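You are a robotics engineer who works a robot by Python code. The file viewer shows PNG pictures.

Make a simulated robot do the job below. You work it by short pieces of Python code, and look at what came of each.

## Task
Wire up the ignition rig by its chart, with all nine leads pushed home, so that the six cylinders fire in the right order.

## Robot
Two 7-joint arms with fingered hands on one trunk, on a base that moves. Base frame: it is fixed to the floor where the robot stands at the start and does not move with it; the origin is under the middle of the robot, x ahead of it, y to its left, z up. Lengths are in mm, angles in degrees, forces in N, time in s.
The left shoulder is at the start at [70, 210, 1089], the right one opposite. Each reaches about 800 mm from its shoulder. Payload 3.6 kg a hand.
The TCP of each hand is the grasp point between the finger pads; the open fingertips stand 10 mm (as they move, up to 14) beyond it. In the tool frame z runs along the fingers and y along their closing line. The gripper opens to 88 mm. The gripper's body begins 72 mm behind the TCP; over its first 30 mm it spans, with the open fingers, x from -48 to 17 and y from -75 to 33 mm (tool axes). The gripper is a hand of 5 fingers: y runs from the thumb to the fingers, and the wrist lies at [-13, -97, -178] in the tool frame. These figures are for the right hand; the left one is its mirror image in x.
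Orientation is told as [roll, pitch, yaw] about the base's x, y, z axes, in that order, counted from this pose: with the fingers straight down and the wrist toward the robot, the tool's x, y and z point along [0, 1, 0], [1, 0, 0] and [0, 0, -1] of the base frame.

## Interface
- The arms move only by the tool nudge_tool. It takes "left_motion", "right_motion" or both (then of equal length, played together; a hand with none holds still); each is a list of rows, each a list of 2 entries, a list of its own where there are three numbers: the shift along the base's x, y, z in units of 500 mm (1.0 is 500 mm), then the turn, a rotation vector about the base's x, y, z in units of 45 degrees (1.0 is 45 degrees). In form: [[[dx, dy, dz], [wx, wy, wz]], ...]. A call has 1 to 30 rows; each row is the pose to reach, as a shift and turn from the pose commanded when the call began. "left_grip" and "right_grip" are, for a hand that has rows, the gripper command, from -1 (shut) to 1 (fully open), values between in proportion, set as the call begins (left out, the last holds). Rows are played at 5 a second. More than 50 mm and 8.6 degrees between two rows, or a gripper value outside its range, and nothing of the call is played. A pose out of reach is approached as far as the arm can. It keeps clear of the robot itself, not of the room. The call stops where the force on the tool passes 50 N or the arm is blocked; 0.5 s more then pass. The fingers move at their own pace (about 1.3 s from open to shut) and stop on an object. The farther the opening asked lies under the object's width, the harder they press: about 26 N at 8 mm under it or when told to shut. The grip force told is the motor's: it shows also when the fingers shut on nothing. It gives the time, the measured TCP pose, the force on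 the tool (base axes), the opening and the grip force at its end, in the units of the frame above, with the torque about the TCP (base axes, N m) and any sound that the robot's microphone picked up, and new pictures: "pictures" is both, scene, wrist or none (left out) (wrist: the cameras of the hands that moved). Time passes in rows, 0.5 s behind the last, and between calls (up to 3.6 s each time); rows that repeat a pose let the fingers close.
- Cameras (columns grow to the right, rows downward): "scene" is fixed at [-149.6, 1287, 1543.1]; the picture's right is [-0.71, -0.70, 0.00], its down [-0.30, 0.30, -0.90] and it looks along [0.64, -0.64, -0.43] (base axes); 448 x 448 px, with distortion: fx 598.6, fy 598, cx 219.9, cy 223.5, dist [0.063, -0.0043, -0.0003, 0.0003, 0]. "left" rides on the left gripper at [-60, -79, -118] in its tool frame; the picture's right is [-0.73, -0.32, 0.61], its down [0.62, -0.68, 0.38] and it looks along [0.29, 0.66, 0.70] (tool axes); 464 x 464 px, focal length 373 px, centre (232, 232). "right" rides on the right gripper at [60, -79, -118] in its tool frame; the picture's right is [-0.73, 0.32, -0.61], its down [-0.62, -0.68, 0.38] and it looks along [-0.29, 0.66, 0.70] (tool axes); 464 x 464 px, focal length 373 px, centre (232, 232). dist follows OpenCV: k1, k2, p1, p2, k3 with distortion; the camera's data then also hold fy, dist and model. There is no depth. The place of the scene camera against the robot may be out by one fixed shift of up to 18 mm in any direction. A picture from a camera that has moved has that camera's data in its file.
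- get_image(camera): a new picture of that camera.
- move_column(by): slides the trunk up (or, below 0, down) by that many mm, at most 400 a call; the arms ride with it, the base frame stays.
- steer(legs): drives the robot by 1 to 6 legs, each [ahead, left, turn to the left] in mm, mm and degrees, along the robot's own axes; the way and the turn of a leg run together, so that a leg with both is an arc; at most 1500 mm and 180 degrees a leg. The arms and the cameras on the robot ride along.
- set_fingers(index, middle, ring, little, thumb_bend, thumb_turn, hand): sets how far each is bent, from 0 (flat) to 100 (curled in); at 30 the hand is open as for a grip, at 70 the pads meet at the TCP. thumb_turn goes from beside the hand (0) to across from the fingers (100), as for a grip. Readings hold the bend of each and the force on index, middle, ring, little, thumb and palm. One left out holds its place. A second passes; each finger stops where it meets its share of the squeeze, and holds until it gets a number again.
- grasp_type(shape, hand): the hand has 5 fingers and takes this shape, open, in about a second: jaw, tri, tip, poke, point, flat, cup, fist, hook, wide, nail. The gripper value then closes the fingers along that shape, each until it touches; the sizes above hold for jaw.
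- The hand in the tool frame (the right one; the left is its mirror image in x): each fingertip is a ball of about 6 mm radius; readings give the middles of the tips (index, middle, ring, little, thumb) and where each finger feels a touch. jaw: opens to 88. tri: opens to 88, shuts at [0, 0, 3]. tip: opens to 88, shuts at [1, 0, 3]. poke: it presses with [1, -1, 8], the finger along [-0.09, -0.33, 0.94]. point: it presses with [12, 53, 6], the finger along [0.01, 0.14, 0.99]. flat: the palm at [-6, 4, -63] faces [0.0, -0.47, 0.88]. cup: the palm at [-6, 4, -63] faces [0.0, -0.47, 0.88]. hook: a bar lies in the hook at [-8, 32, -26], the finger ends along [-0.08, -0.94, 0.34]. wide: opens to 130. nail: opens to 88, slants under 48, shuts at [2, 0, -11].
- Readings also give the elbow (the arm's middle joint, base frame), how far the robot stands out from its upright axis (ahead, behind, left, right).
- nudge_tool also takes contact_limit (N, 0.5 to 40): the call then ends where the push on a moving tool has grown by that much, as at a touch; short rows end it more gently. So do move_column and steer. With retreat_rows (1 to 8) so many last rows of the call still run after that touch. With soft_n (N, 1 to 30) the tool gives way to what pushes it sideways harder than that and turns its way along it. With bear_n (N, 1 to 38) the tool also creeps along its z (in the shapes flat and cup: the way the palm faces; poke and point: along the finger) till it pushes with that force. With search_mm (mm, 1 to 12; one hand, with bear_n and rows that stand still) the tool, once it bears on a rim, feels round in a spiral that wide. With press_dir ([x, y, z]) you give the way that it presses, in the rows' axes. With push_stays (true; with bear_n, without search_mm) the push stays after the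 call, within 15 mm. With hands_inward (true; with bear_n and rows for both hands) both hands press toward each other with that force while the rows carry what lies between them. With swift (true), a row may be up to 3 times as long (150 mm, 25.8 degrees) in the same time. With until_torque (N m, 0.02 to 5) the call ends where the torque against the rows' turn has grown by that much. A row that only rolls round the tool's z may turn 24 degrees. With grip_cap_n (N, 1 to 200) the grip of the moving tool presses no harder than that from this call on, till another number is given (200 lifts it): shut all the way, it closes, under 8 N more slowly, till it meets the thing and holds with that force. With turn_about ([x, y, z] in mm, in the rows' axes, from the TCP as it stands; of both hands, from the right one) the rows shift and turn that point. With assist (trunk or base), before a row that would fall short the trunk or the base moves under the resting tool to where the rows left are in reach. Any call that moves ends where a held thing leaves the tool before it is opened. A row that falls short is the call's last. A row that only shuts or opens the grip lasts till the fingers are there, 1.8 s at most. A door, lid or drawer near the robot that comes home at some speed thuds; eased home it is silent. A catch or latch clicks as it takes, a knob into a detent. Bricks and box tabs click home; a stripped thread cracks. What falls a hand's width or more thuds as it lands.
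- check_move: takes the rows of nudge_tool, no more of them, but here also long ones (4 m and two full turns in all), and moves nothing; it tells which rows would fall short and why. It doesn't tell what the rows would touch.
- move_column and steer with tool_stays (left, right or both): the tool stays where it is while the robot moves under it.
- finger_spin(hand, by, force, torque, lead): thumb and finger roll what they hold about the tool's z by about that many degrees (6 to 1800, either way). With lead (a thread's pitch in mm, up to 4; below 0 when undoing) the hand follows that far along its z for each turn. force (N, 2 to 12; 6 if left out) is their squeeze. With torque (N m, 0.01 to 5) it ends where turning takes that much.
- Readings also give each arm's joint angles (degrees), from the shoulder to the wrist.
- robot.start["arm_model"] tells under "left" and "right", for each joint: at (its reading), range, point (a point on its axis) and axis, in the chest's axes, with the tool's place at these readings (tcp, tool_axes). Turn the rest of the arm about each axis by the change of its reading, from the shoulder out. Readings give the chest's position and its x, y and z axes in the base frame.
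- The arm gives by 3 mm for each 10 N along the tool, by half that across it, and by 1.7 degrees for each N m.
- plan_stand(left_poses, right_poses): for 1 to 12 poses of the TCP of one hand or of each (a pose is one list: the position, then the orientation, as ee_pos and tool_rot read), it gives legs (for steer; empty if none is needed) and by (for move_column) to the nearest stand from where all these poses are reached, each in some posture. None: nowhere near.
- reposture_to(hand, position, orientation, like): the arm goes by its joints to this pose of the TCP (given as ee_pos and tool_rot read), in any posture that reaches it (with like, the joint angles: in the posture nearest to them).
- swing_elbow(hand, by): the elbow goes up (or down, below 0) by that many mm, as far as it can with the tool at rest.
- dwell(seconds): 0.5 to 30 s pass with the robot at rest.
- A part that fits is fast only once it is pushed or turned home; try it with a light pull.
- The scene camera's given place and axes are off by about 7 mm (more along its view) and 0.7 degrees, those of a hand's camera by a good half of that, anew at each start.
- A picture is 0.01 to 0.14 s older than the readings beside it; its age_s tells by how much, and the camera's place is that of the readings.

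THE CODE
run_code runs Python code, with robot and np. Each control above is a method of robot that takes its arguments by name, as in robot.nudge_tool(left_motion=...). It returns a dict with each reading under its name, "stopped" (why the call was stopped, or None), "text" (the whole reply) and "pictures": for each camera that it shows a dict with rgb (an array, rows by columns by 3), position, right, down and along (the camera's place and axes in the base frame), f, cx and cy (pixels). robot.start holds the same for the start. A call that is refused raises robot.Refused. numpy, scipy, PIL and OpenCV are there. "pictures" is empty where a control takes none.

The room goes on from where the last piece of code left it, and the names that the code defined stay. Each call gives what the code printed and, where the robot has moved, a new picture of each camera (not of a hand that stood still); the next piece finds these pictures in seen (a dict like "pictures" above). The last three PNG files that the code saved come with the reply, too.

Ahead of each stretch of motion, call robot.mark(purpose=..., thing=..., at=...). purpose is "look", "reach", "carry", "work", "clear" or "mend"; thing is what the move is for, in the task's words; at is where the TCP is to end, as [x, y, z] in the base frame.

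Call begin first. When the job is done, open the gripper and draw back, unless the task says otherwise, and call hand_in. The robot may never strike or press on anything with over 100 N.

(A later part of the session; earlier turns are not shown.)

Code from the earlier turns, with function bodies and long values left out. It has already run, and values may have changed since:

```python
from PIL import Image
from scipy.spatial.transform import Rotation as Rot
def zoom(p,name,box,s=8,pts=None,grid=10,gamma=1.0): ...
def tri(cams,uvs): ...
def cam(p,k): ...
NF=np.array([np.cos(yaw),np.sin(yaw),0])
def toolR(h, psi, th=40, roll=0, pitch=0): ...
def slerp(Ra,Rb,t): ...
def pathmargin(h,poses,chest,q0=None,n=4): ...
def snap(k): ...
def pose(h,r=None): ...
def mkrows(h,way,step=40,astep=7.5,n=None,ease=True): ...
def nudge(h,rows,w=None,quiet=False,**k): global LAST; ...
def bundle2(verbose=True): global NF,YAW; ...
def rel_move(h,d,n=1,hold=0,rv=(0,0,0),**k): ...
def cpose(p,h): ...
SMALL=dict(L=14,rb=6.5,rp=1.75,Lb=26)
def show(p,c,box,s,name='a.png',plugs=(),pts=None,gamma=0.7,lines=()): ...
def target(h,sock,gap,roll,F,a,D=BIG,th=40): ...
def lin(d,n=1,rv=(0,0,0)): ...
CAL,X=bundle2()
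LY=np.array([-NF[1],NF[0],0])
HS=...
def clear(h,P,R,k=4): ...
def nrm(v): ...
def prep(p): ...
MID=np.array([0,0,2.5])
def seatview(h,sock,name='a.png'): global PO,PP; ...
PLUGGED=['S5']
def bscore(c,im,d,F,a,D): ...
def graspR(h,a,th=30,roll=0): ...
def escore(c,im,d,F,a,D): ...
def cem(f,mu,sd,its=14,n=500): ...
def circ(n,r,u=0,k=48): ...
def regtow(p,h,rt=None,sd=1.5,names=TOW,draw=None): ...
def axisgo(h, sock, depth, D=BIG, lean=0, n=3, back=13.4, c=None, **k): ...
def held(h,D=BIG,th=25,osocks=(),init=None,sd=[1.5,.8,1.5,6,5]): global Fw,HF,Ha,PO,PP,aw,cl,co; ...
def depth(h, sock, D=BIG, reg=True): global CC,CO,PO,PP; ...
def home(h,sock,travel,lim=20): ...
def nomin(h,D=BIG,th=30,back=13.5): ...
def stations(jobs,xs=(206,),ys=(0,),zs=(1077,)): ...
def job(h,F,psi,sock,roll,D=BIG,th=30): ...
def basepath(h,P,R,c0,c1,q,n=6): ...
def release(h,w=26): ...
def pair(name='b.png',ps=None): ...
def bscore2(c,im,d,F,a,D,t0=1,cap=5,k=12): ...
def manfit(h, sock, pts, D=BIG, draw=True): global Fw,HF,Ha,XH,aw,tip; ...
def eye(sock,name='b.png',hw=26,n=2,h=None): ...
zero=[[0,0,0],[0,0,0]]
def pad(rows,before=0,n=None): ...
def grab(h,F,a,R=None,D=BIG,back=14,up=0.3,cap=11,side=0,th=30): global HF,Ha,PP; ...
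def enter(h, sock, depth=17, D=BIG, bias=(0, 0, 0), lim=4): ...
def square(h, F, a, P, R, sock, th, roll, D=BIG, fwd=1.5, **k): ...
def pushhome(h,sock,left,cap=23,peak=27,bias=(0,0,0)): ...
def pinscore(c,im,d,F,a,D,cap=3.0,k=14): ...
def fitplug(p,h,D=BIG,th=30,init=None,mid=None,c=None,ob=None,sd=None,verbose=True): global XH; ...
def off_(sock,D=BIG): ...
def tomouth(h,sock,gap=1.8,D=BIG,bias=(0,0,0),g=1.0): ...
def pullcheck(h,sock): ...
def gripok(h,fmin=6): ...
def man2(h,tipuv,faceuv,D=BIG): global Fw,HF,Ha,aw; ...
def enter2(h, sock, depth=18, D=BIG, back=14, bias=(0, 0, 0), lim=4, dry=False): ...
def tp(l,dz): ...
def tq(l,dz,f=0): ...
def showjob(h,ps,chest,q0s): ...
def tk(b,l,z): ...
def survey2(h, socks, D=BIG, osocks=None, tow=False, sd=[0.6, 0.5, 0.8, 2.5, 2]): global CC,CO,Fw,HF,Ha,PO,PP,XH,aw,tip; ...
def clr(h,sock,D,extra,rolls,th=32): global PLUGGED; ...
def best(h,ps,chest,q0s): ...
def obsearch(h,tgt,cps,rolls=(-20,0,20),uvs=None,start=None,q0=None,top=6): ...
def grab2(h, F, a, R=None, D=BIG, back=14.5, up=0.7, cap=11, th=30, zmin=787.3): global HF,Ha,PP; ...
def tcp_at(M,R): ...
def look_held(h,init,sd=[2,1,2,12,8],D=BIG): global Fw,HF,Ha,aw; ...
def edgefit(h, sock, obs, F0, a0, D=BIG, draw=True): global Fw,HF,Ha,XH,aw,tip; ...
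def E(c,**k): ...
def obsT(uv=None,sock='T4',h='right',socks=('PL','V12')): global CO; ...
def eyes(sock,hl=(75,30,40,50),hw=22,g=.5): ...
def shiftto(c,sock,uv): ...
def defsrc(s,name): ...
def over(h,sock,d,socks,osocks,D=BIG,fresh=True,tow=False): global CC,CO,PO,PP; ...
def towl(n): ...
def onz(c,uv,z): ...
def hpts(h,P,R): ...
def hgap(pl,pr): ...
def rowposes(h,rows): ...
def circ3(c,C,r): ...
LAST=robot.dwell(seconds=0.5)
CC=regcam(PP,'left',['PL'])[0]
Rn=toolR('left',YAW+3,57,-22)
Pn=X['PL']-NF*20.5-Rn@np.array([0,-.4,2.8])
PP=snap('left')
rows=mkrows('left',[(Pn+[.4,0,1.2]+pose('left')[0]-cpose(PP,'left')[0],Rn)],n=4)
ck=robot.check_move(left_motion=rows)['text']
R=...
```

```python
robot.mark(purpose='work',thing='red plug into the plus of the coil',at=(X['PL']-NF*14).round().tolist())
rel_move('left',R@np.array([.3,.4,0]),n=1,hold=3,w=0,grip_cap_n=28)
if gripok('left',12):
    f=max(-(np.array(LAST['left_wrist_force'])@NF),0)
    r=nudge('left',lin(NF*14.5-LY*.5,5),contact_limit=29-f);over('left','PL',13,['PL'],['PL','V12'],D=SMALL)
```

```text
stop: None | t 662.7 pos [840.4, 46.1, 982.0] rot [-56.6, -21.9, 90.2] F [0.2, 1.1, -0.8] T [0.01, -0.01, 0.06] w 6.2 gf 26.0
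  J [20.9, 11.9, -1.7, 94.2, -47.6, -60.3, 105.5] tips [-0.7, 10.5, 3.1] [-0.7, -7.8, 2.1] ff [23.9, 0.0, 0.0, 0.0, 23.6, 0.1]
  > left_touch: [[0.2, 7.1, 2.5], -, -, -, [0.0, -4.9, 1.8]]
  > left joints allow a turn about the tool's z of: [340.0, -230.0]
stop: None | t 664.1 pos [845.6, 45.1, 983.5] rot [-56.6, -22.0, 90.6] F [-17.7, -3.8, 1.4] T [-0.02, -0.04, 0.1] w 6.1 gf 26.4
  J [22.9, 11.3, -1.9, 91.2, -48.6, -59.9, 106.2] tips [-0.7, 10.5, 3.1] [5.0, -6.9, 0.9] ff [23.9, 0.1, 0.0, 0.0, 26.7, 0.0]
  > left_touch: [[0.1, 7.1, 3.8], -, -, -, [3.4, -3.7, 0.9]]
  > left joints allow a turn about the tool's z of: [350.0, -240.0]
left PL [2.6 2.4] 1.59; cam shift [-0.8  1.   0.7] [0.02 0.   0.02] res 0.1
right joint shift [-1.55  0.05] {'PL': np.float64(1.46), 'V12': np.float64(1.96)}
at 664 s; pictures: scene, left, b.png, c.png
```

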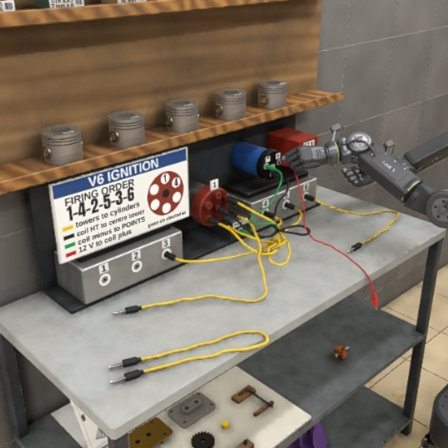

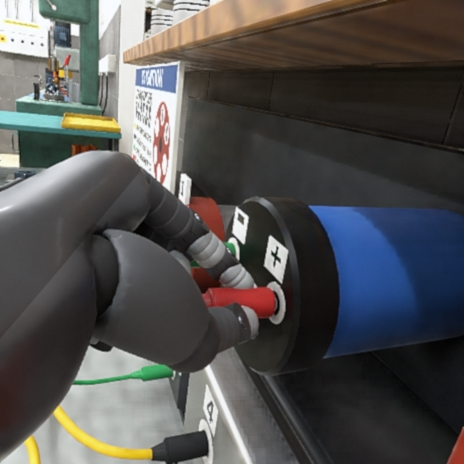

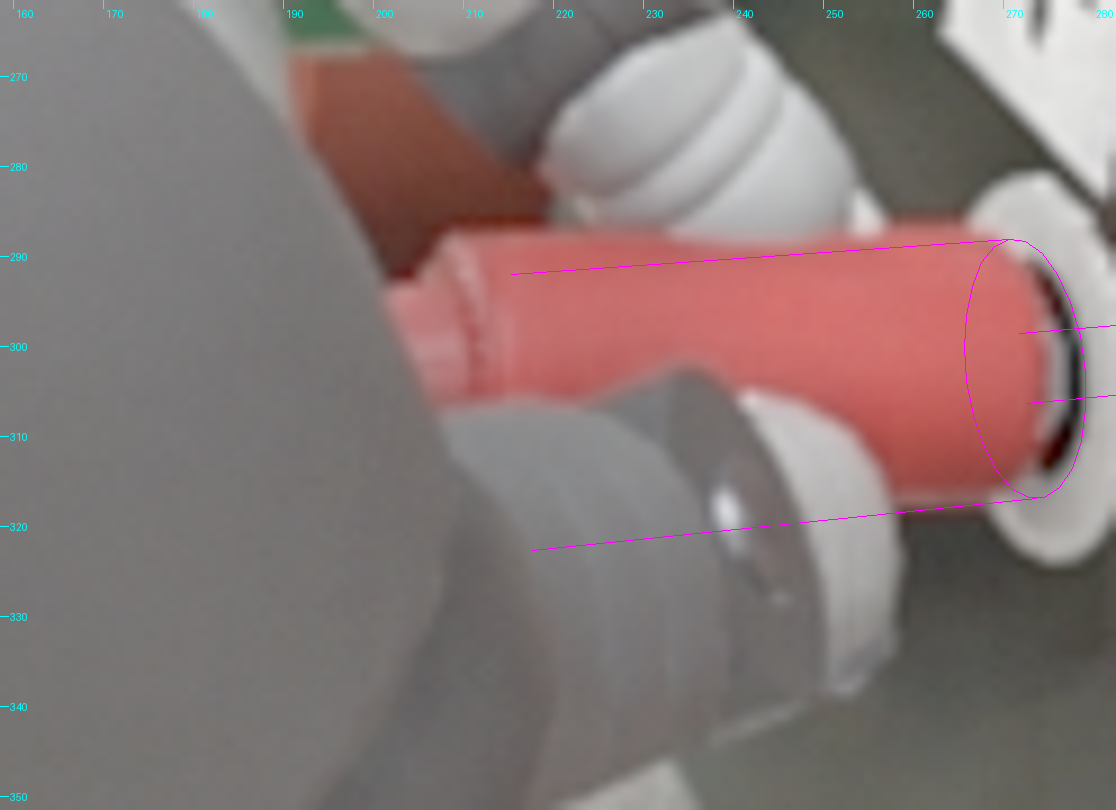

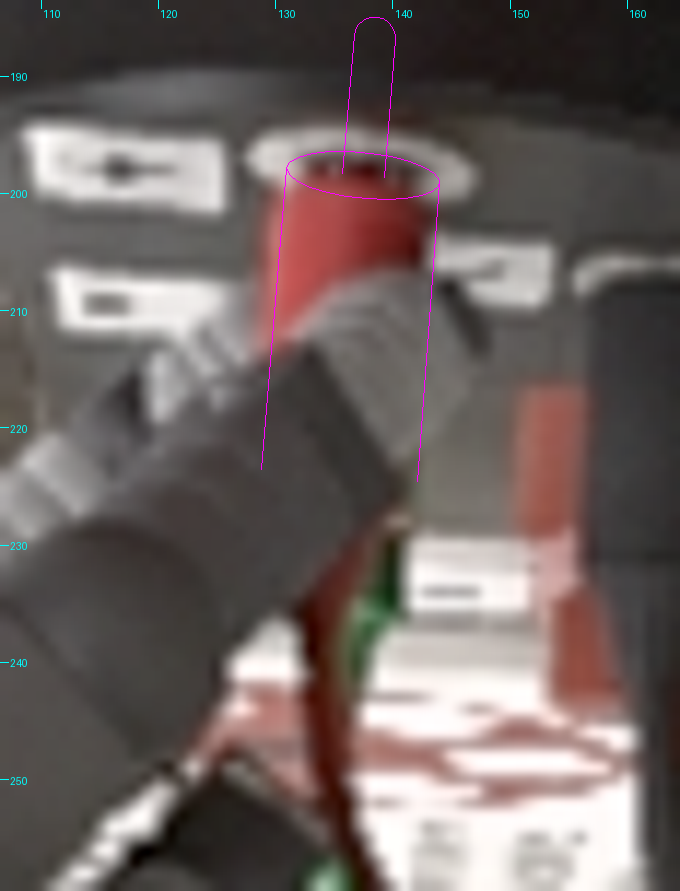

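```python
d0=-LY*2.6+np.array([0,0,-.2])
r=nudge('left',[[((d0*.6+NF*.5)/500).tolist(),[0,0,0]],[((d0+NF*1.5)/500).tolist(),[0,0,0]],[((d0+NF*3.2)/500).tolist(),[0,0,0]],[((d0+NF*5)/500).tolist(),[0,0,0]]],contact_limit=13)
over('left','PL',13,['PL'],['PL','V12'],D=SMALL)
```

```text
stop: None | t 665.2 pos [851.5, 44.1, 985.3] rot [-56.5, -21.9, 90.8] F [-20.0, 0.4, -0.2] T [-0.03, -0.02, 0.19] w 6.2 gf 25.8
  J [23.9, 10.9, -2.2, 90.1, -49.2, -59.9, 106.6] tips [-0.7, 10.5, 3.1] [6.5, -6.6, 0.2] ff [24.7, 0.0, 0.1, 0.0, 25.2, 0.0]
  > left_touch: [[-0.2, 7.1, 3.0], -, -, -, [6.2, -4.2, -0.2]]
  > left joints allow a turn about the tool's z of: [360.0, -240.0]
  > heard: snap
left PL [-0.1 -1.9] 1.29; cam shift [-0.1 -0.4 -0.7] [-0.01  0.01 -0.  ] res 0.0
right joint shift [ 0.55 -4.5 ] {'PL': np.float64(-0.42), 'V12': np.float64(2.38)}
at 665 s; pictures: scene, left, b.png, c.png
```

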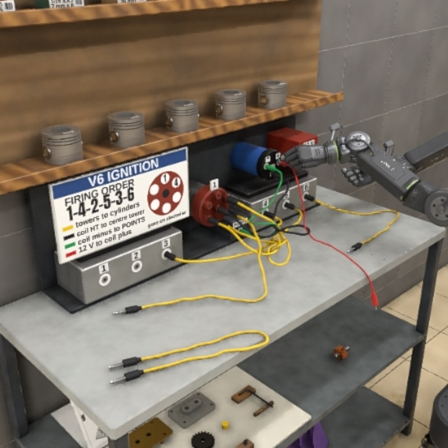

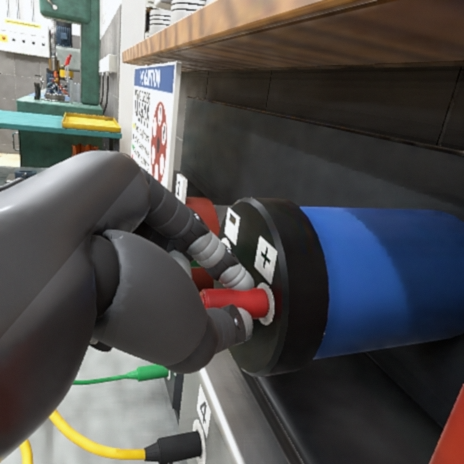

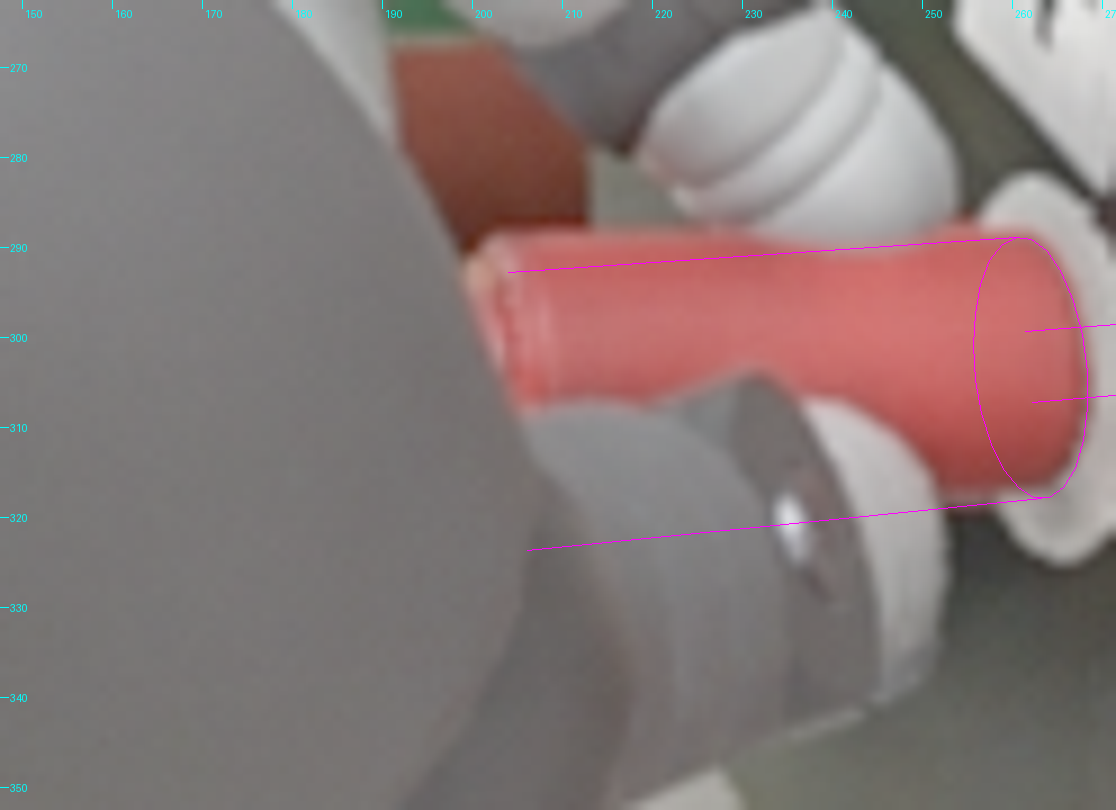

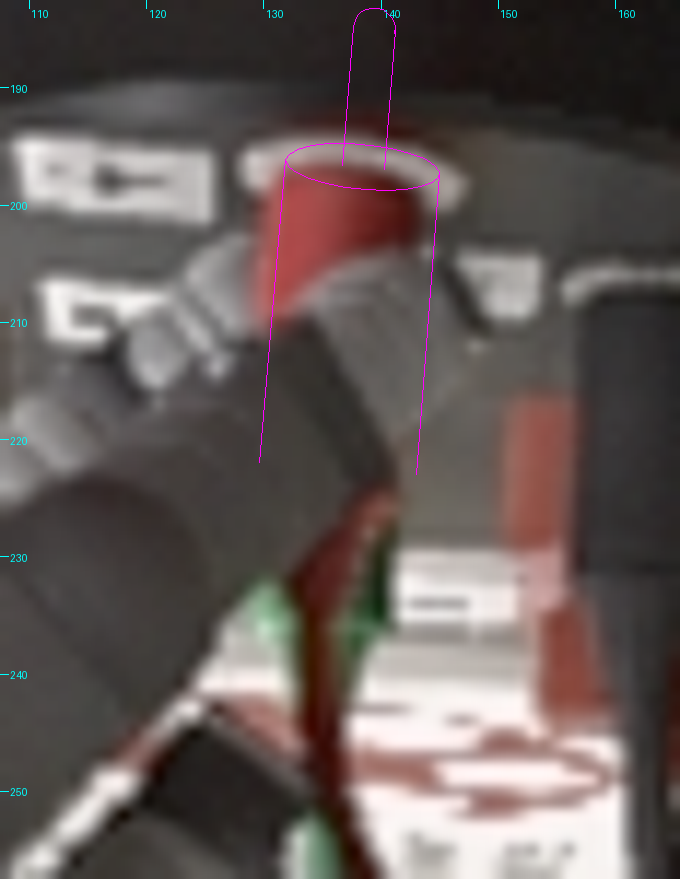

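```python
pullcheck('left','PL');print(LAST['left_wrist_force'],LAST['left_fingertips'][0],LAST['left_fingertips'][4]);seatview('left','PL')
SC=snap('scene');zoom(SC,'b.png',(270,180,420,330),7)
```

```text
pull 2.3 N False [845.9, 42.1, 982.7] []
[2.4, 1.4, 5.2] [-0.7, 10.5, 3.1] [2.2, -6.2, 0.9]
at 667 s; pictures: scene, left, a.png, b.png
```

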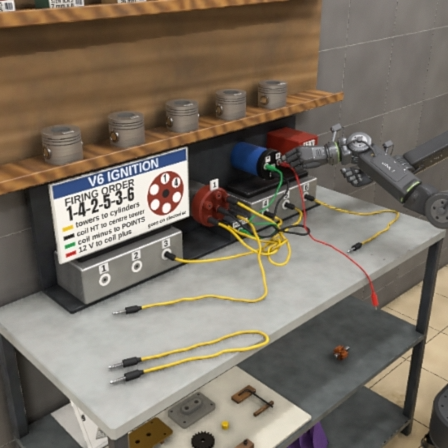

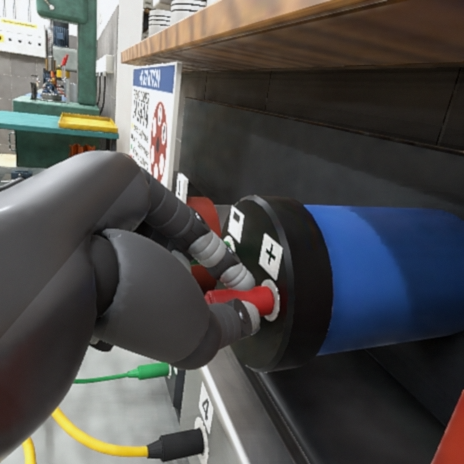

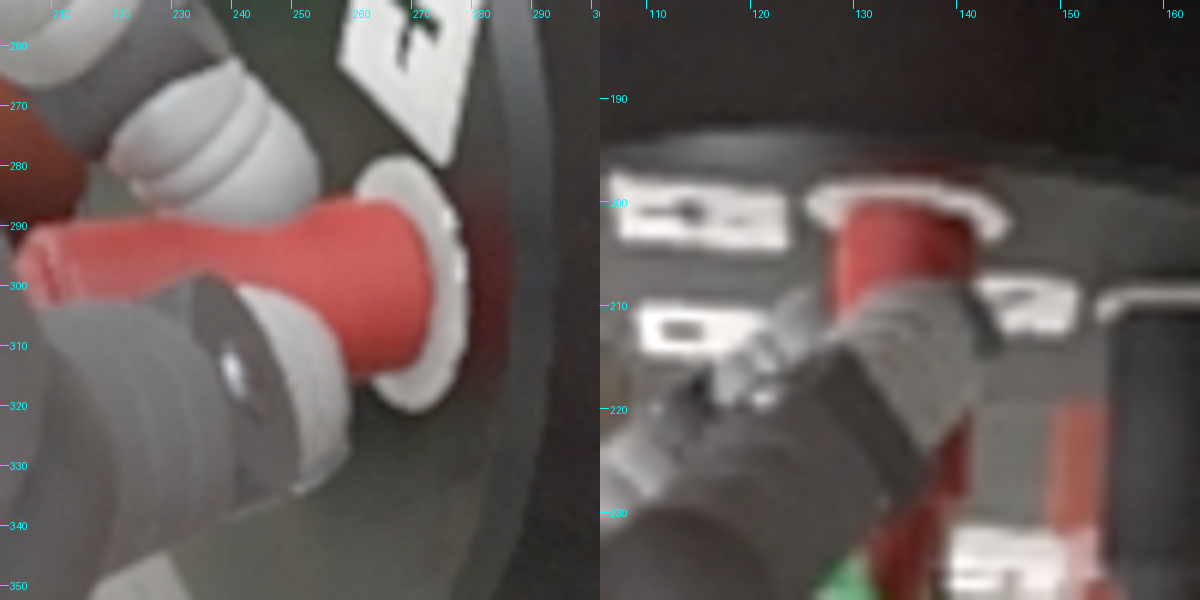

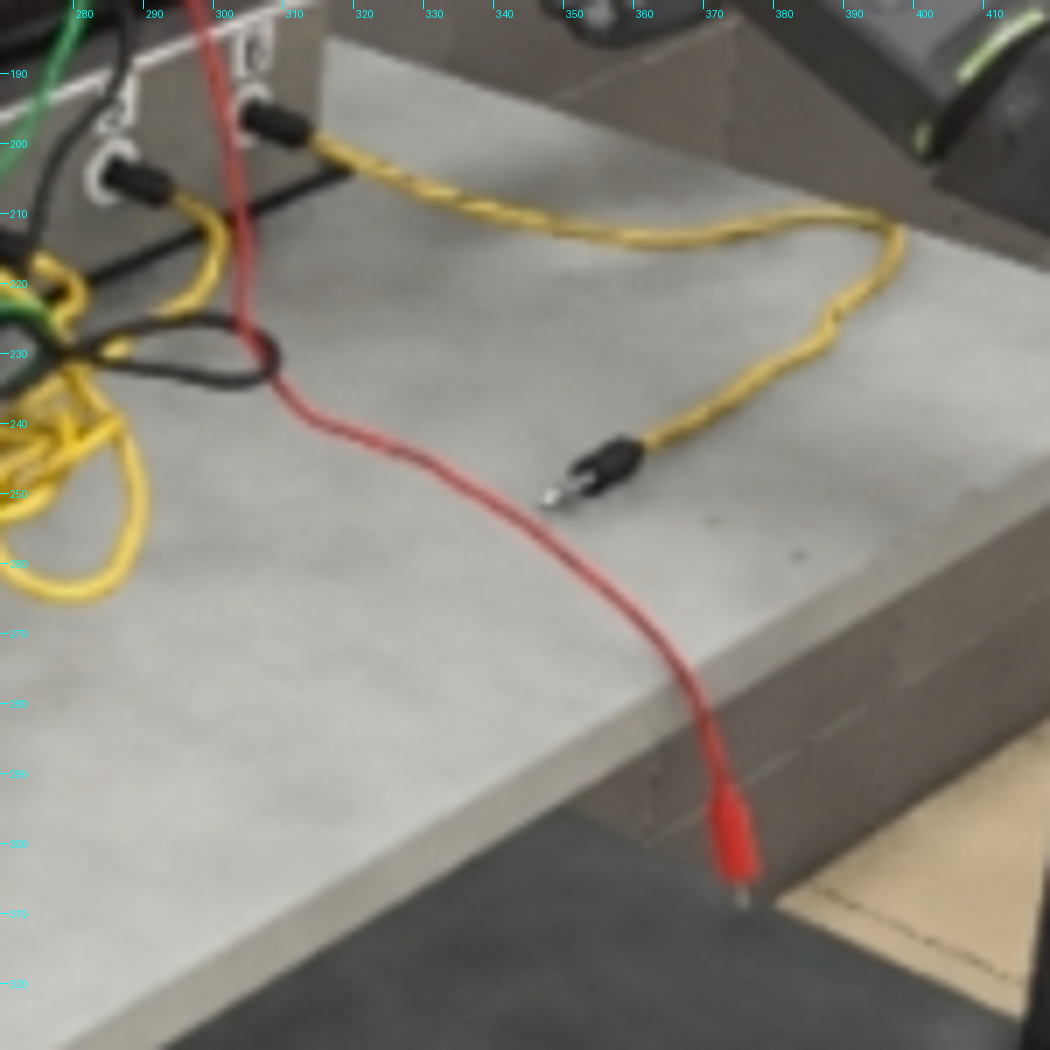

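```python
rel_move('left',-NF*2.2+np.array([0,0.3,1.3]),n=2,contact_limit=4.5);seatview('left','PL')
cs=cam(SC,'scene');e=onz(cs,(367.5,276.5),783);print('edge',e,[onz(cs,u,780.6).round() for u in[(366,275),(330,296),(400,254)]])
def onplane(c,uv,p0,n): d=c.ray(np.array(uv,float));return c.pos+d*((p0-c.pos)@n)/(d@n)
for hd in (-160,-175,170):
    n=np.array([-np.sin(np.radians(hd)),np.cos(np.radians(hd)),0])
    pts=[onplane(cs,u,e,n) for u in[(373,293),(375,305),(375.7,309)]];print(hd,[p.round() for p in pts],np.linalg.norm(pts[1]-pts[0]),nrm(pts[1]-pts[0]).round(2))
cur=pose('left');ch=np.array(LAST['chest position']);qn=np.array(LAST['left_joint angles'])
```

```text
stop: None | t 667.1 pos [845.5, 42.2, 982.9] rot [-57.2, -22.1, 90.5] F [5.5, 0.4, 4.1] T [-0.01, -0.05, 0.03] w 5.7 gf 26.2
  J [22.0, 12.0, -2.6, 93.0, -48.4, -60.4, 106.9] tips [-0.7, 10.5, 3.1] [2.2, -6.2, 0.9] ff [23.4, 0.0, 0.1, 0.1, 18.4, 0.1]
  > left_touch: [[0.2, 6.9, 4.6], -, -, -, [3.9, -3.1, 2.0]]
  > left joints allow a turn about the tool's z of: [340.0, -230.0]
edge [506.3883738  123.64426707 783.        ] [array([515., 116., 781.]), array([522., 260., 781.]), array([511., -43., 781.])]
-160 [array([490., 118., 740.]), array([482., 115., 707.]), array([479., 114., 695.])] 34.16083936973502 [-0.23 -0.08 -0.97]
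-175 [array([487., 122., 743.]), array([479., 121., 711.]), array([476., 121., 700.])] 32.80910171605819 [-0.27 -0.02 -0.96]
170 [array([484., 128., 746.]), array([474., 129., 717.]), array([471., 130., 707.])] 31.387877952109914 [-0.32  0.06 -0.95]
at 667 s; pictures: scene, a.png
```

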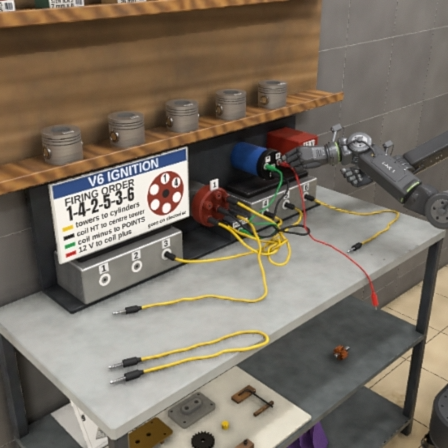

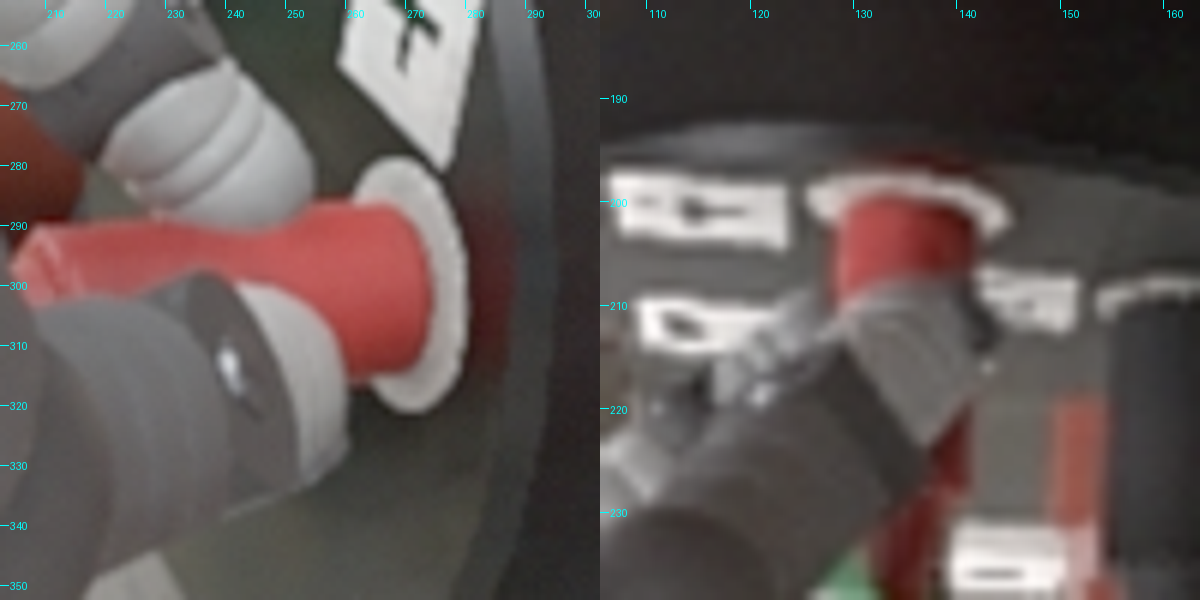

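```python
PLUGGED.append('PL')
F2r=np.array([478,122,713.]);a2r=nrm(np.array([-.27,-.02,-.96]))
def gR(h,a,az,th):
    n=np.array([np.cos(np.radians(az)),np.sin(np.radians(az)),0]);n=nrm(n-a*(n@a));s,c=np.sin(np.radians(th)),np.cos(np.radians(th))
    z=a*s+n*c;x=(a*c-n*s)*(1 if h=='right' else -1);return np.array([x,np.cross(z,x),z]).T
def benchgap(h,P,R):
    A,r=hpts(h,P,R);r=r.astype(float);r[-1]=12
    dx=np.maximum(515-A[:,0],0);dz=np.maximum(np.maximum(A[:,2]-780.6,740-A[:,2]),0);return (np.hypot(dx,dz)-r).min()
Pw=cur[0]-cur[1][:,2]*60
for th in (40,50):
  for az in (0,30,60,90,120,150,-30,-60):
    Rk=gR('left',a2r,az,th);Pk=F2r-a2r*15-Rk@MID;Ph=Pk-Rk[:,2]*50;Pu=Pk+[10,0,130]
    Pt,Rt=target('left','V12',12,55,*nomin('left',SMALL,th),SMALL,th)
    o=pathmargin('left',[cur,(Pw,cur[1]),(np.array([560,80,900.]),slerp(cur[1],Rk,.7)),(Ph,Rk),(Pk,Rk),(Pu,slerp(Rk,Rt,.2)),(np.array([650,20,920.]),slerp(Rk,Rt,.6)),(Pt,Rt),(Pt+NF*28,Rt)],ch,q0=qn,n=4)
    print(th,az,'gap',round(benchgap('left',Pk,Rk)),'turns',round(np.degrees(Rot.from_matrix(Rk@cur[1].T).magnitude())),round(np.degrees(Rot.from_matrix(Rk@Rt.T).magnitude())),[round(m) for m,q in o],o[4][1],o[-1][1])
```

```text
40 0 gap 18 turns 164 150 [27, 22, 26, 15, 23, 8, 28, 26, 30] [-42.  53.  15.  80. -56.  58.  24.] [  77.   57.  -86.   89. -106.   51.  -27.]
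40 30 gap 7 turns 150 168 [27, 22, 3, 22, 28, 18, 21, 3, 4] [ -38.   22.   36.  101.   77.  -52. -120.] [-62. 139.  28.  89. -73.  19. -27.]
40 60 gap -6 turns 138 174 [27, 22, 7, 20, 30, 12, 17, 18, 18] [-36.   9.  31. 112.  30. -40. -75.] [ 57.  53. -57.  89.  65. -63. 148.]
40 90 gap -11 turns 129 156 [27, 22, 6, 22, 29, 0, 5, 2, 2] [-31.   8.  18. 112. -21. -52. -22.] [106. -21. 129.  89. -69. -57.  38.]
40 120 gap -25 turns 123 140 [27, 22, 4, 12, 16, 0, 3, 2, 2] [-13.  -6.  23. 102. -52. -65.  -7.] [106. -21. 129.  89. -69. -57.  38.]
40 150 gap -25 turns 121 126 [27, 22, 0, 5, 7, 0, 4, 2, 2] [ 11. -16.  45.  83. -84. -70.  11.] [106. -21. 129.  89. -69. -57.  38.]
40 -30 gap 23 turns 179 134 [27, 22, 7, 0, 1, 15, 19, 28, 30] [ 22.  72. -80.  52. -15.  80. -14.] [  77.   57.  -86.   89. -106.   51.  -27.]
40 -60 gap -13 turns 167 120 [27, 22, 6, -1, -1, 0, 12, 2, 2] [  77.   30.  147.   69. -125.  -81.  112.] [106. -21. 129.  89. -69. -57.  38.]
50 0 gap 9 turns 165 150 [27, 22, 24, 14, 25, 7, 24, 27, 31] [-40.  62.   7.  81. -54.  56.  33.] [  73.   58.  -85.   96. -122.   50.   -8.]
50 30 gap -1 turns 149 168 [27, 22, 20, 21, 26, 15, 17, 2, 0] [ -39.   30.   32.  100.   76.  -55. -106.] [ -57.  147.   16.   96.   51.  -11. -137.]
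50 60 gap -11 turns 135 174 [27, 22, 9, 21, 31, 14, 25, 8, 8] [-35.  15.  32. 112.  35. -50. -69.] [ 36.  42. -28.  96.  42. -73. 151.]
50 90 gap -11 turns 123 156 [27, 22, 5, 15, 24, 4, 27, -1, -1] [-29.  10.  23. 114.  -7. -57. -27.] [-66. 133.  36.  91.  86. -23. 172.]
50 120 gap -14 turns 116 140 [27, 22, 1, 10, 14, 0, 6, 0, 0] [-13.  -5.  27. 106. -40. -67. -11.] [108. -23. 134.  96. -58. -50.  33.]
50 150 gap -21 turns 112 126 [27, 22, 0, 4, 7, 0, 4, 0, 0] [  9. -16.  44.  90. -72. -70.   8.] [108. -23. 134.  96. -58. -50.  33.]
50 -30 gap 18 turns 178 134 [27, 22, 13, -1, -1, 5, 15, 0, 0] [  78.   33.  147.   73. -111.  -81.  132.] [108. -23. 134.  96. -58. -50.  33.]
50 -60 gap -11 turns 161 120 [27, 22, 8, -1, -1, 0, 15, 0, 0] [  76.   29.  147.   66. -128.  -81.  120.] [108. -23. 134.  96. -58. -50.  33.]
at 667 s; pictures: none, as the robot has not moved
```

```python
def hp(psi,pitch,th,roll=0):
    a=np.array([np.cos(np.radians(psi))*np.cos(np.radians(pitch)),np.sin(np.radians(psi))*np.cos(np.radians(pitch)),np.sin(np.radians(pitch))]);return graspR('left',a,th,roll)
for th in (35,45):
  for az in (35,50,65,80):
   for lean in (0,8,15):
    ap=Rot.from_rotvec([0,-np.radians(lean),0]).apply(a2r)
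    Rk=gR('left',ap,az,th);Pk=F2r-a2r*15-Rk@MID;Ph=Pk-Rk[:,2]*50
    g=benchgap('left',Pk,Rk)
    if g<2: continue
    Pt,Rt=target('left','V12',12,50,*nomin('left',SMALL,th),SMALL,th)
    o=pathmargin('left',[cur,(Pw,cur[1]),(np.array([650,70,940.]),hp(-60,-15,th)),(np.array([500,105,860.]),hp(-110,-45,th,-10)),(Ph,Rk),(Pk,Rk),(Pk+[0,0,110],hp(-115,-45,th)),(np.array([600,40,890.]),hp(-75,-10,th,10)),(np.array([730,-50,945.]),hp(-30,0,th,40)),(Pt,Rt),(Pt+NF*28,Rt)],ch,q0=qn,n=4)
    print(th,az,lean,ap.round(2),'gap',round(g),[round(m) for m,q in o],o[5][1],o[-1][1])
```

```text
35 35 0 [-0.27 -0.02 -0.96] gap 9 [27, 22, 23, 19, 22, 28, 18, 24, 19, 17, 19] [ -38.   16.   37.  103.   73.  -47. -122.] [ 70.  54. -73.  87.  71. -62. 145.]
35 35 8 [-0.13 -0.02 -0.99] gap 17 [27, 22, 23, 19, 23, 30, 18, 24, 19, 17, 19] [ -36.   10.   41.  100.   84.  -48. -138.] [ 70.  54. -73.  87.  71. -62. 145.]
35 35 15 [-0.01 -0.02 -1.  ] gap 21 [27, 22, 23, 19, 23, 21, 18, 24, 19, 17, 19] [ -33.    5.   46.   96.   92.  -52. -151.] [ 70.  54. -73.  87.  71. -62. 145.]
35 50 8 [-0.13 -0.02 -0.99] gap 9 [27, 22, 23, 19, 20, 24, 18, 24, 19, 17, 19] [ -42.   12.   31.  106.   67.  -26. -112.] [ 70.  54. -73.  87.  71. -62. 145.]
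35 50 15 [-0.01 -0.02 -1.  ] gap 12 [27, 22, 23, 19, 20, 27, 18, 24, 19, 17, 19] [ -37.    4.   38.  102.   86.  -31. -138.] [ 70.  54. -73.  87.  71. -62. 145.]
35 65 15 [-0.01 -0.02 -1.  ] gap 4 [27, 22, 23, 19, 21, 24, 18, 24, 19, 17, 19] [-42.   8.  26. 107.  31. -10. -74.] [ 70.  54. -73.  87.  71. -62. 145.]
45 35 8 [-0.13 -0.02 -0.99] gap 9 [27, 22, 27, 17, 23, 29, 16, 25, 22, 9, 10] [ -37.   17.   38.  101.   78.  -51. -121.] [ 47.  48. -44.  94.  49. -71. 152.]
45 35 15 [-0.01 -0.02 -1.  ] gap 15 [27, 22, 27, 17, 24, 29, 16, 25, 22, 9, 10] [ -35.   12.   41.   98.   87.  -52. -134.] [ 47.  48. -44.  94.  49. -71. 152.]
45 50 8 [-0.13 -0.02 -0.99] gap 4 [27, 22, 27, 17, 24, 29, 16, 25, 22, 9, 10] [ -37.   11.   36.  107.   60.  -41. -102.] [ 47.  48. -44.  94.  49. -71. 152.]
45 50 15 [-0.01 -0.02 -1.  ] gap 9 [27, 22, 27, 17, 23, 28, 16, 25, 22, 9, 10] [ -38.    8.   38.  104.   74.  -37. -117.] [ 47.  48. -44.  94.  49. -71. 152.]
45 65 15 [-0.01 -0.02 -1.  ] gap 2 [27, 22, 27, 17, 23, 27, 16, 25, 22, 9, 10] [-39.   7.  32. 109.  45. -25. -82.] [ 47.  48. -44.  94.  49. -71. 152.]
at 667 s; pictures: none, as the robot has not moved
```

```python
robot.mark(purpose='clear',thing='red plug in the plus of the coil',at=[795,25,1012])
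release('left',24)
cur=pose('left');Pw=cur[0]-cur[1][:,2]*45+[0,0,8]
th=40;ap=Rot.from_rotvec([0,-np.radians(5),0]).apply(a2r);Rk=gR('left',ap,40,th);Pk=F2r-a2r*15-Rk@MID;Ph=Pk-Rk[:,2]*65
way=[(Pw,cur[1]),(np.array([660,45,965.]),hp(-55,-15,th)),(np.array([500,70,880.]),hp(-110,-45,th,-10)),(Ph,Rk)]
print(Ph,Ph+Rk@np.array([13,-97,-178]),Ph+Rk@np.array([-60,-79,-118]))
rows=mkrows('left',way);print(len(rows))
ps=rowposes('left',rows);print([round(benchgap('left',*p)) for p in ps]);print([round(hgap(p,pose('right'))) for p in ps])
print([round(m) for m,q in pathmargin('left',[cur]+ps,ch,q0=np.array(LAST['left_joint angles']),n=1)])
ck=robot.check_move(left_motion=rows)['text'];print(ck[:600])
```

```text
[451.53360877  89.68869342 778.04140253] [317.11581877  83.19292982 930.19810723] [310.35078283  66.96406971 835.62613259]
28
[202, 220, 216, 211, 206, 201, 196, 191, 184, 177, 168, 160, 152, 145, 138, 131, 123, 115, 106, 96, 85, 74, 65, 57, 51, 49, 46, 44]
[79, 108, 133, 148, 155, 162, 164, 167, 170, 176, 186, 198, 210, 222, 231, 238, 245, 254, 264, 273, 283, 292, 302, 310, 318, 326, 333, 337]
[27, 25, 23, 20, 16, 12, 6, 2, 8, 18, 19, 20, 20, 20, 20, 20, 19, 18, 18, 17, 17, 17, 17, 17, 18, 19, 21, 22, 22]
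every row is in reach
left fingertips at the last pose, as now bent (base frame): [[465.0, 77.0, 775.0], [435.0, 76.0, 816.0], [439.0, 80.0, 829.0], [442.0, 82.0, 841.0], [441.0, 106.0, 780.0]]
at 668 s; pictures: scene, left
```

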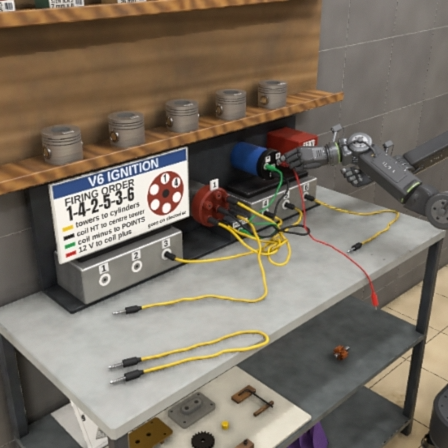

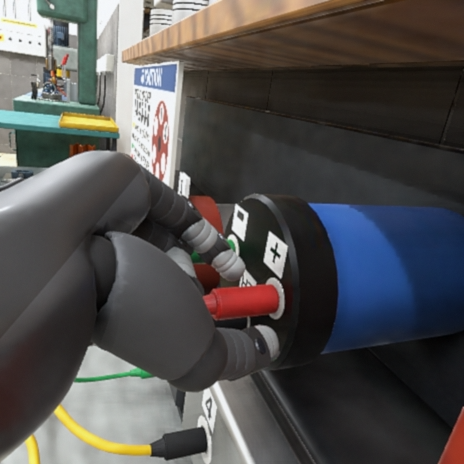

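```python
way=[(Pw,cur[1]),(np.array([715,25,975.]),hp(-35,0,48,-22)),(np.array([600,45,925.]),hp(-78,-20,42,-18)),(np.array([495,70,865.]),hp(-112,-48,th,-10)),(Ph,Rk)]
rows=mkrows('left',way,astep=8.2);ps=rowposes('left',rows);mg=[round(m) for m,q in pathmargin('left',[cur]+ps,ch,q0=np.array(LAST['left_joint angles']),n=1)];print(len(rows),mg,min(hgap(p,pose('right')) for p in ps))
ck=robot.check_move(left_motion=rows)['text'];print(ck[:100])
if ck.startswith('every') and min(mg)>8:
    robot.mark(purpose='reach',thing='second red plug, hanging at the bench edge',at=Pk.round().tolist())
    nudge('left',rows,w=30)
    PP=snap('left');PO=snap('right');SC=snap('scene');pair('b.png',(PP,PO));zoom(SC,'c.png',(340,240,420,330),10)
```

```text
24 [27, 25, 23, 24, 23, 21, 19, 18, 18, 18, 19, 20, 21, 21, 21, 20, 19, 18, 18, 18, 18, 19, 21, 22, 22] 79.07588300888202
every row is in reach
left fingertips at the last pose, as now bent (base frame): [[465.0, 77.0, 775
stop: None | t 674.3 pos [451.4, 89.8, 779.9] rot [40.7, 6.2, -49.9] F [0.3, 0.2, -0.4] T [0.0, 0.02, 0.0] w 30.3 gf 0.1
  J [-56.3, 22.0, 32.4, 120.4, 68.3, -32.2, -98.7] tips [-0.3, 20.1, 2.3] [-0.5, -22.3, 3.5] ff [0.0, 0.0, 0.0, 0.0, 0.1, 0.0]
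  > left joints allow a turn about the tool's z of: [110.0, -60.0]
at 674 s; pictures: scene, left, b.png, c.png
```

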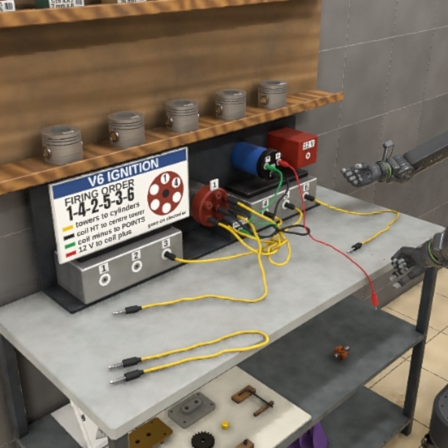

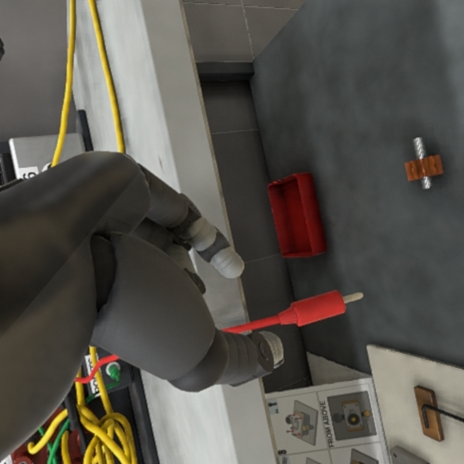

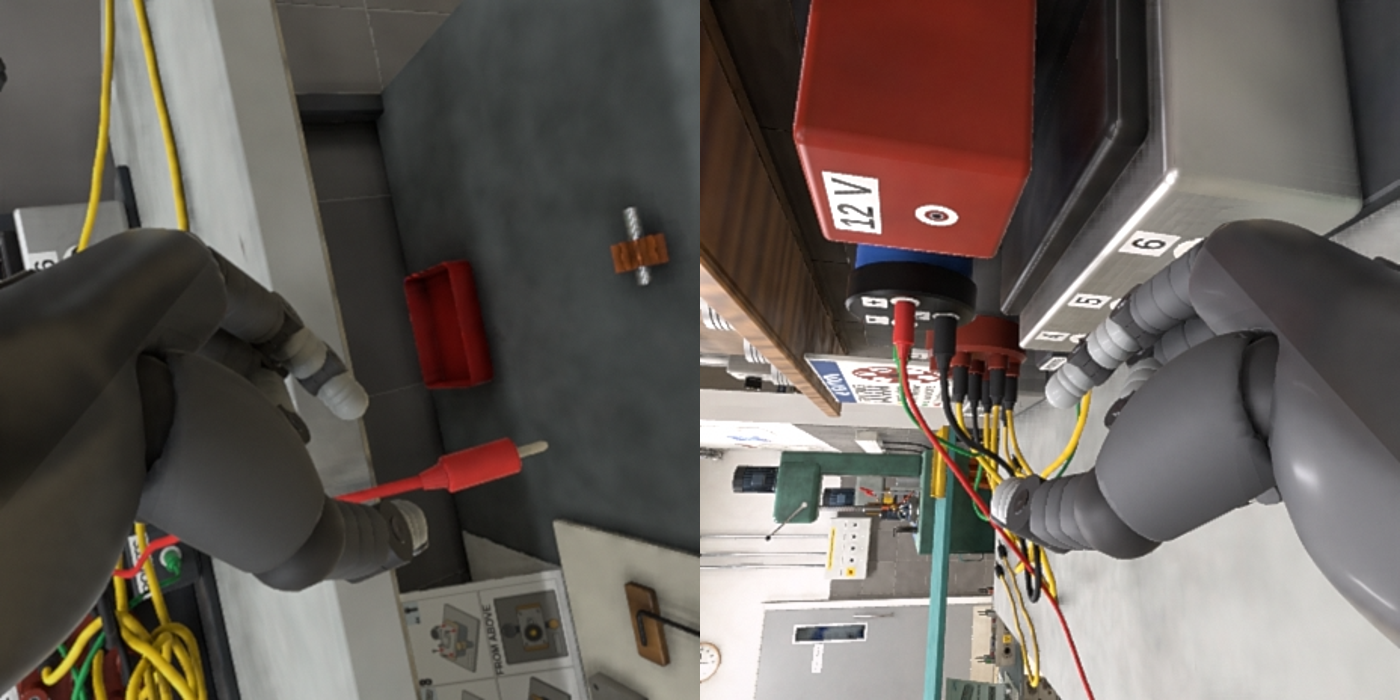

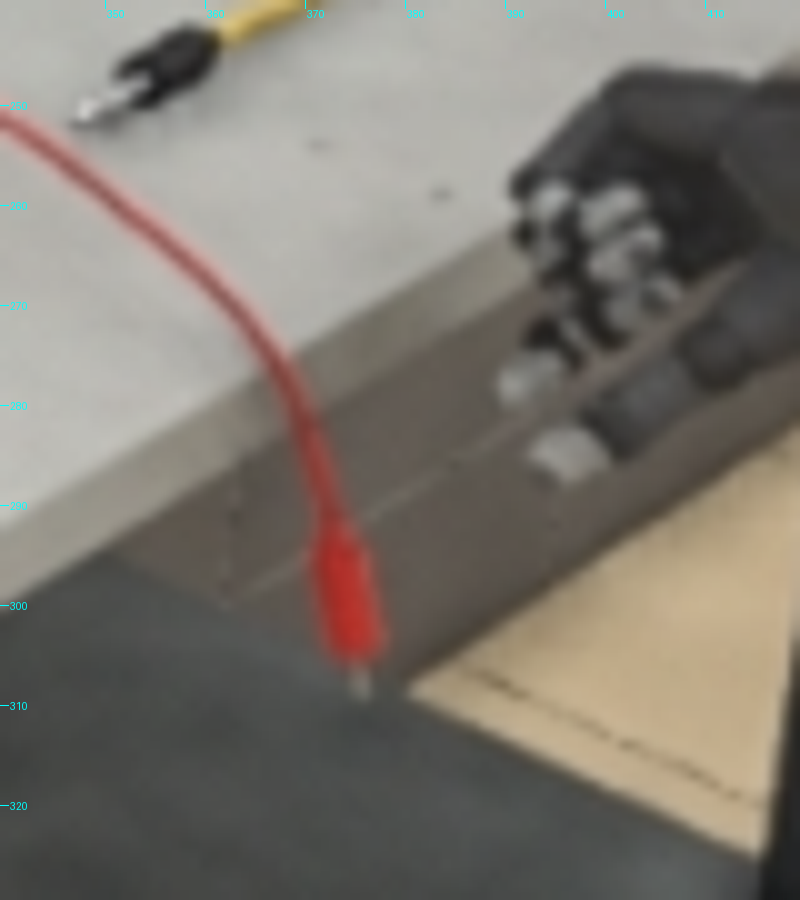

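```python
cl=cam(PP,'left');cs=cam(SC,'scene');P,R=cpose(PP,'left');tips=np.array([P+R@np.array(LAST['left_fingertips'][i]) for i in (0,4)]);print(cs.proj(tips))
d=np.array([(392.3,278.2),(396,285.3)]).mean(0)-cs.proj(tips).mean(0);cs.cx+=d[0];cs.cy+=d[1];print(d)
zoom(PP,'b.png',(270,275,375,340),10)
f=tri([cl,cs],[(341,302),(375.2,305)]);b=tri([cl,cs],[(296,314),(373.2,294.5)]);t=tri([cl,cs],[(363,295),(375.8,309.3)]);print(f,b,t,np.linalg.norm(f-b),nrm(t-b))
def fitax(views,F0,a0,D,sd=(3,3,3,.08,.08)):
    I=[prep(p) for p,c in views];e1=nrm(np.cross(a0,[0,1.,0]));e2=np.cross(a0,e1)
    def dec(x): return F0+x[:,:3],nrm(a0+x[:,3:4]*e1+x[:,4:5]*e2)
    def f(x,fine):
        F,a=dec(x);s=-.5*((x/np.array(sd))**2).sum(1)
        for im,(p,c) in zip(I,views): s=s+escore(c,im[fine],0.9 if fine else 1.5,F,a,D)+bscore(c,im[fine],0.9 if fine else 1.5,F,a,D)
        return s
    x,s=cem(f,np.zeros(5),sd,its=12);F,a=dec(x[None]);print('fit',F[0].round(1),a[0].round(3),round(s,1));return F[0],a[0]
Fh,ah=fitax([(PP,cl)],f,nrm(t-b),SMALL)
q=cl.proj(Fh);A=show(PP,cl,(q[0]-75,q[1]-35,q[0]+35,q[1]+40),7,None,plugs=[(Fh,ah,SMALL)]);B=show(SC,cs,(360,280,395,315),15,None,plugs=[(Fh,ah,SMALL)])
W=Image.new('RGB',(A.width+B.width,A.height));W.paste(A,(0,0));W.paste(B,(A.width,0));W.save('a.png')
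for uv in [(165,60),(150,0),(215,410),(225,460)]: print(onz(cl,uv,780.6).round())
```

```text
[[392.50580625 278.05885034]
 [395.65916198 285.6331578 ]]
[ 0.06751589 -0.09600407]
[483.19121946 112.91731481 706.13042208] [491.4818174  112.98090098 732.66799071] [480.15543806 112.10943335 693.31963135] 27.80252877385156 [-0.27655441 -0.02127849 -0.96076266]
fit [479.9 110.8 710.7] [-0.258 -0.025 -0.966] 128.5
[477. -28. 781.]
[479. -60. 781.]
[528. 160. 781.]
[531. 191. 781.]
at 674 s; pictures: b.png, a.png
```

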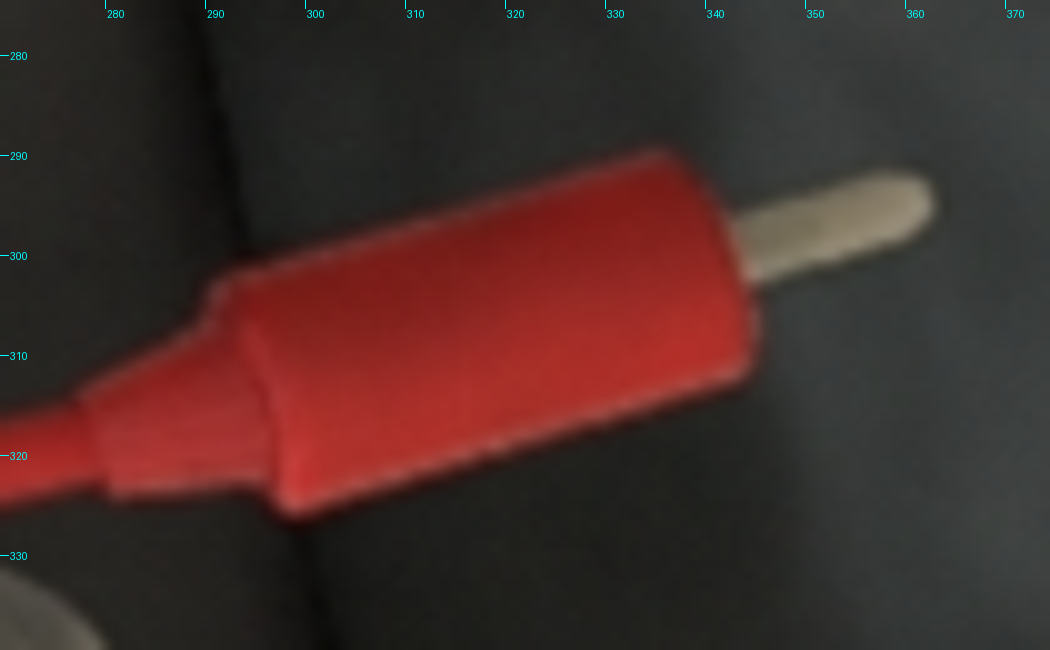

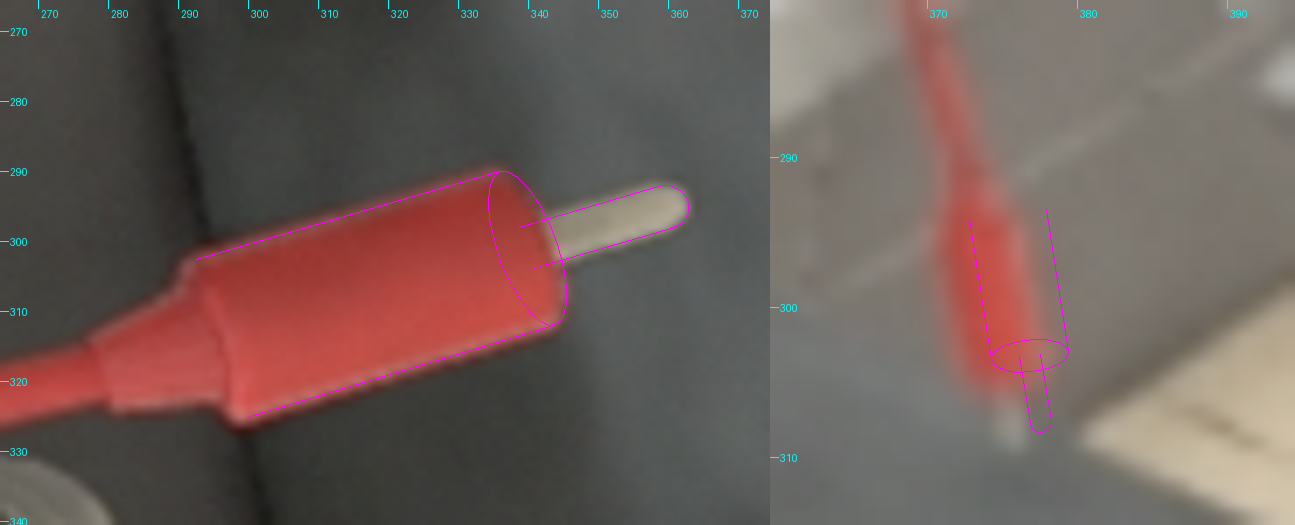

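```python
ed=np.array([onz(cl,uv,780.6) for uv in [(141,3),(170,150),(226,400),(239,460)]]);print(ed.round())
print([onplane(cl,uv,np.array([515,110,780.]),NF).round() for uv in [(182,3),(222,200),(273,460)]])
zoom(PP,'a.png',(100,0,330,464),2.5,grid=20)
ah=nrm(np.array([-.265,-.023,-.964]));Fh=np.array([483.3,112.6,706.7])
for az,lean in [(40,5),(35,8),(30,8),(30,4)]:
    ap=Rot.from_rotvec([0,-np.radians(lean),0]).apply(ah);Rk=gR('left',ap,az,40);Pk=Fh-ah*15-Rk@MID;A,r=hpts('left',Pk,Rk)
    print(az,lean,round(benchgap('left',Pk,Rk),1),[(n,p.round().tolist()) for n,p in zip(HS,A) if p[0]>485])
```

```text
[[494. -70. 781.]
 [502.   9. 781.]
 [502. 147. 781.]
 [503. 179. 781.]]
[array([507., -80., 751.]), array([512.,  40., 753.]), array([519., 197., 755.])]
40 5 2.8 [('k4', [502.0, 80.0, 786.0]), ('k3', [496.0, 71.0, 776.0]), ('pip1', [490.0, 73.0, 733.0]), ('pip2', [500.0, 80.0, 743.0]), ('pip3', [502.0, 88.0, 757.0]), ('pip4', [504.0, 94.0, 773.0])]
35 8 7.8 [('k4', [496.0, 80.0, 787.0]), ('k3', [489.0, 71.0, 777.0]), ('pip1', [486.0, 73.0, 733.0]), ('pip2', [496.0, 79.0, 744.0]), ('pip3', [498.0, 87.0, 758.0]), ('pip4', [499.0, 93.0, 774.0])]
30 8 9.6 [('k4', [493.0, 80.0, 788.0]), ('k3', [485.0, 72.0, 777.0]), ('pip2', [493.0, 79.0, 745.0]), ('pip3', [495.0, 87.0, 759.0]), ('pip4', [497.0, 93.0, 774.0])]
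30 4 5.8 [('k4', [498.0, 80.0, 787.0]), ('k3', [489.0, 72.0, 777.0]), ('pip2', [494.0, 79.0, 744.0]), ('pip3', [498.0, 87.0, 758.0]), ('pip4', [501.0, 93.0, 774.0])]
at 674 s; pictures: a.png
```

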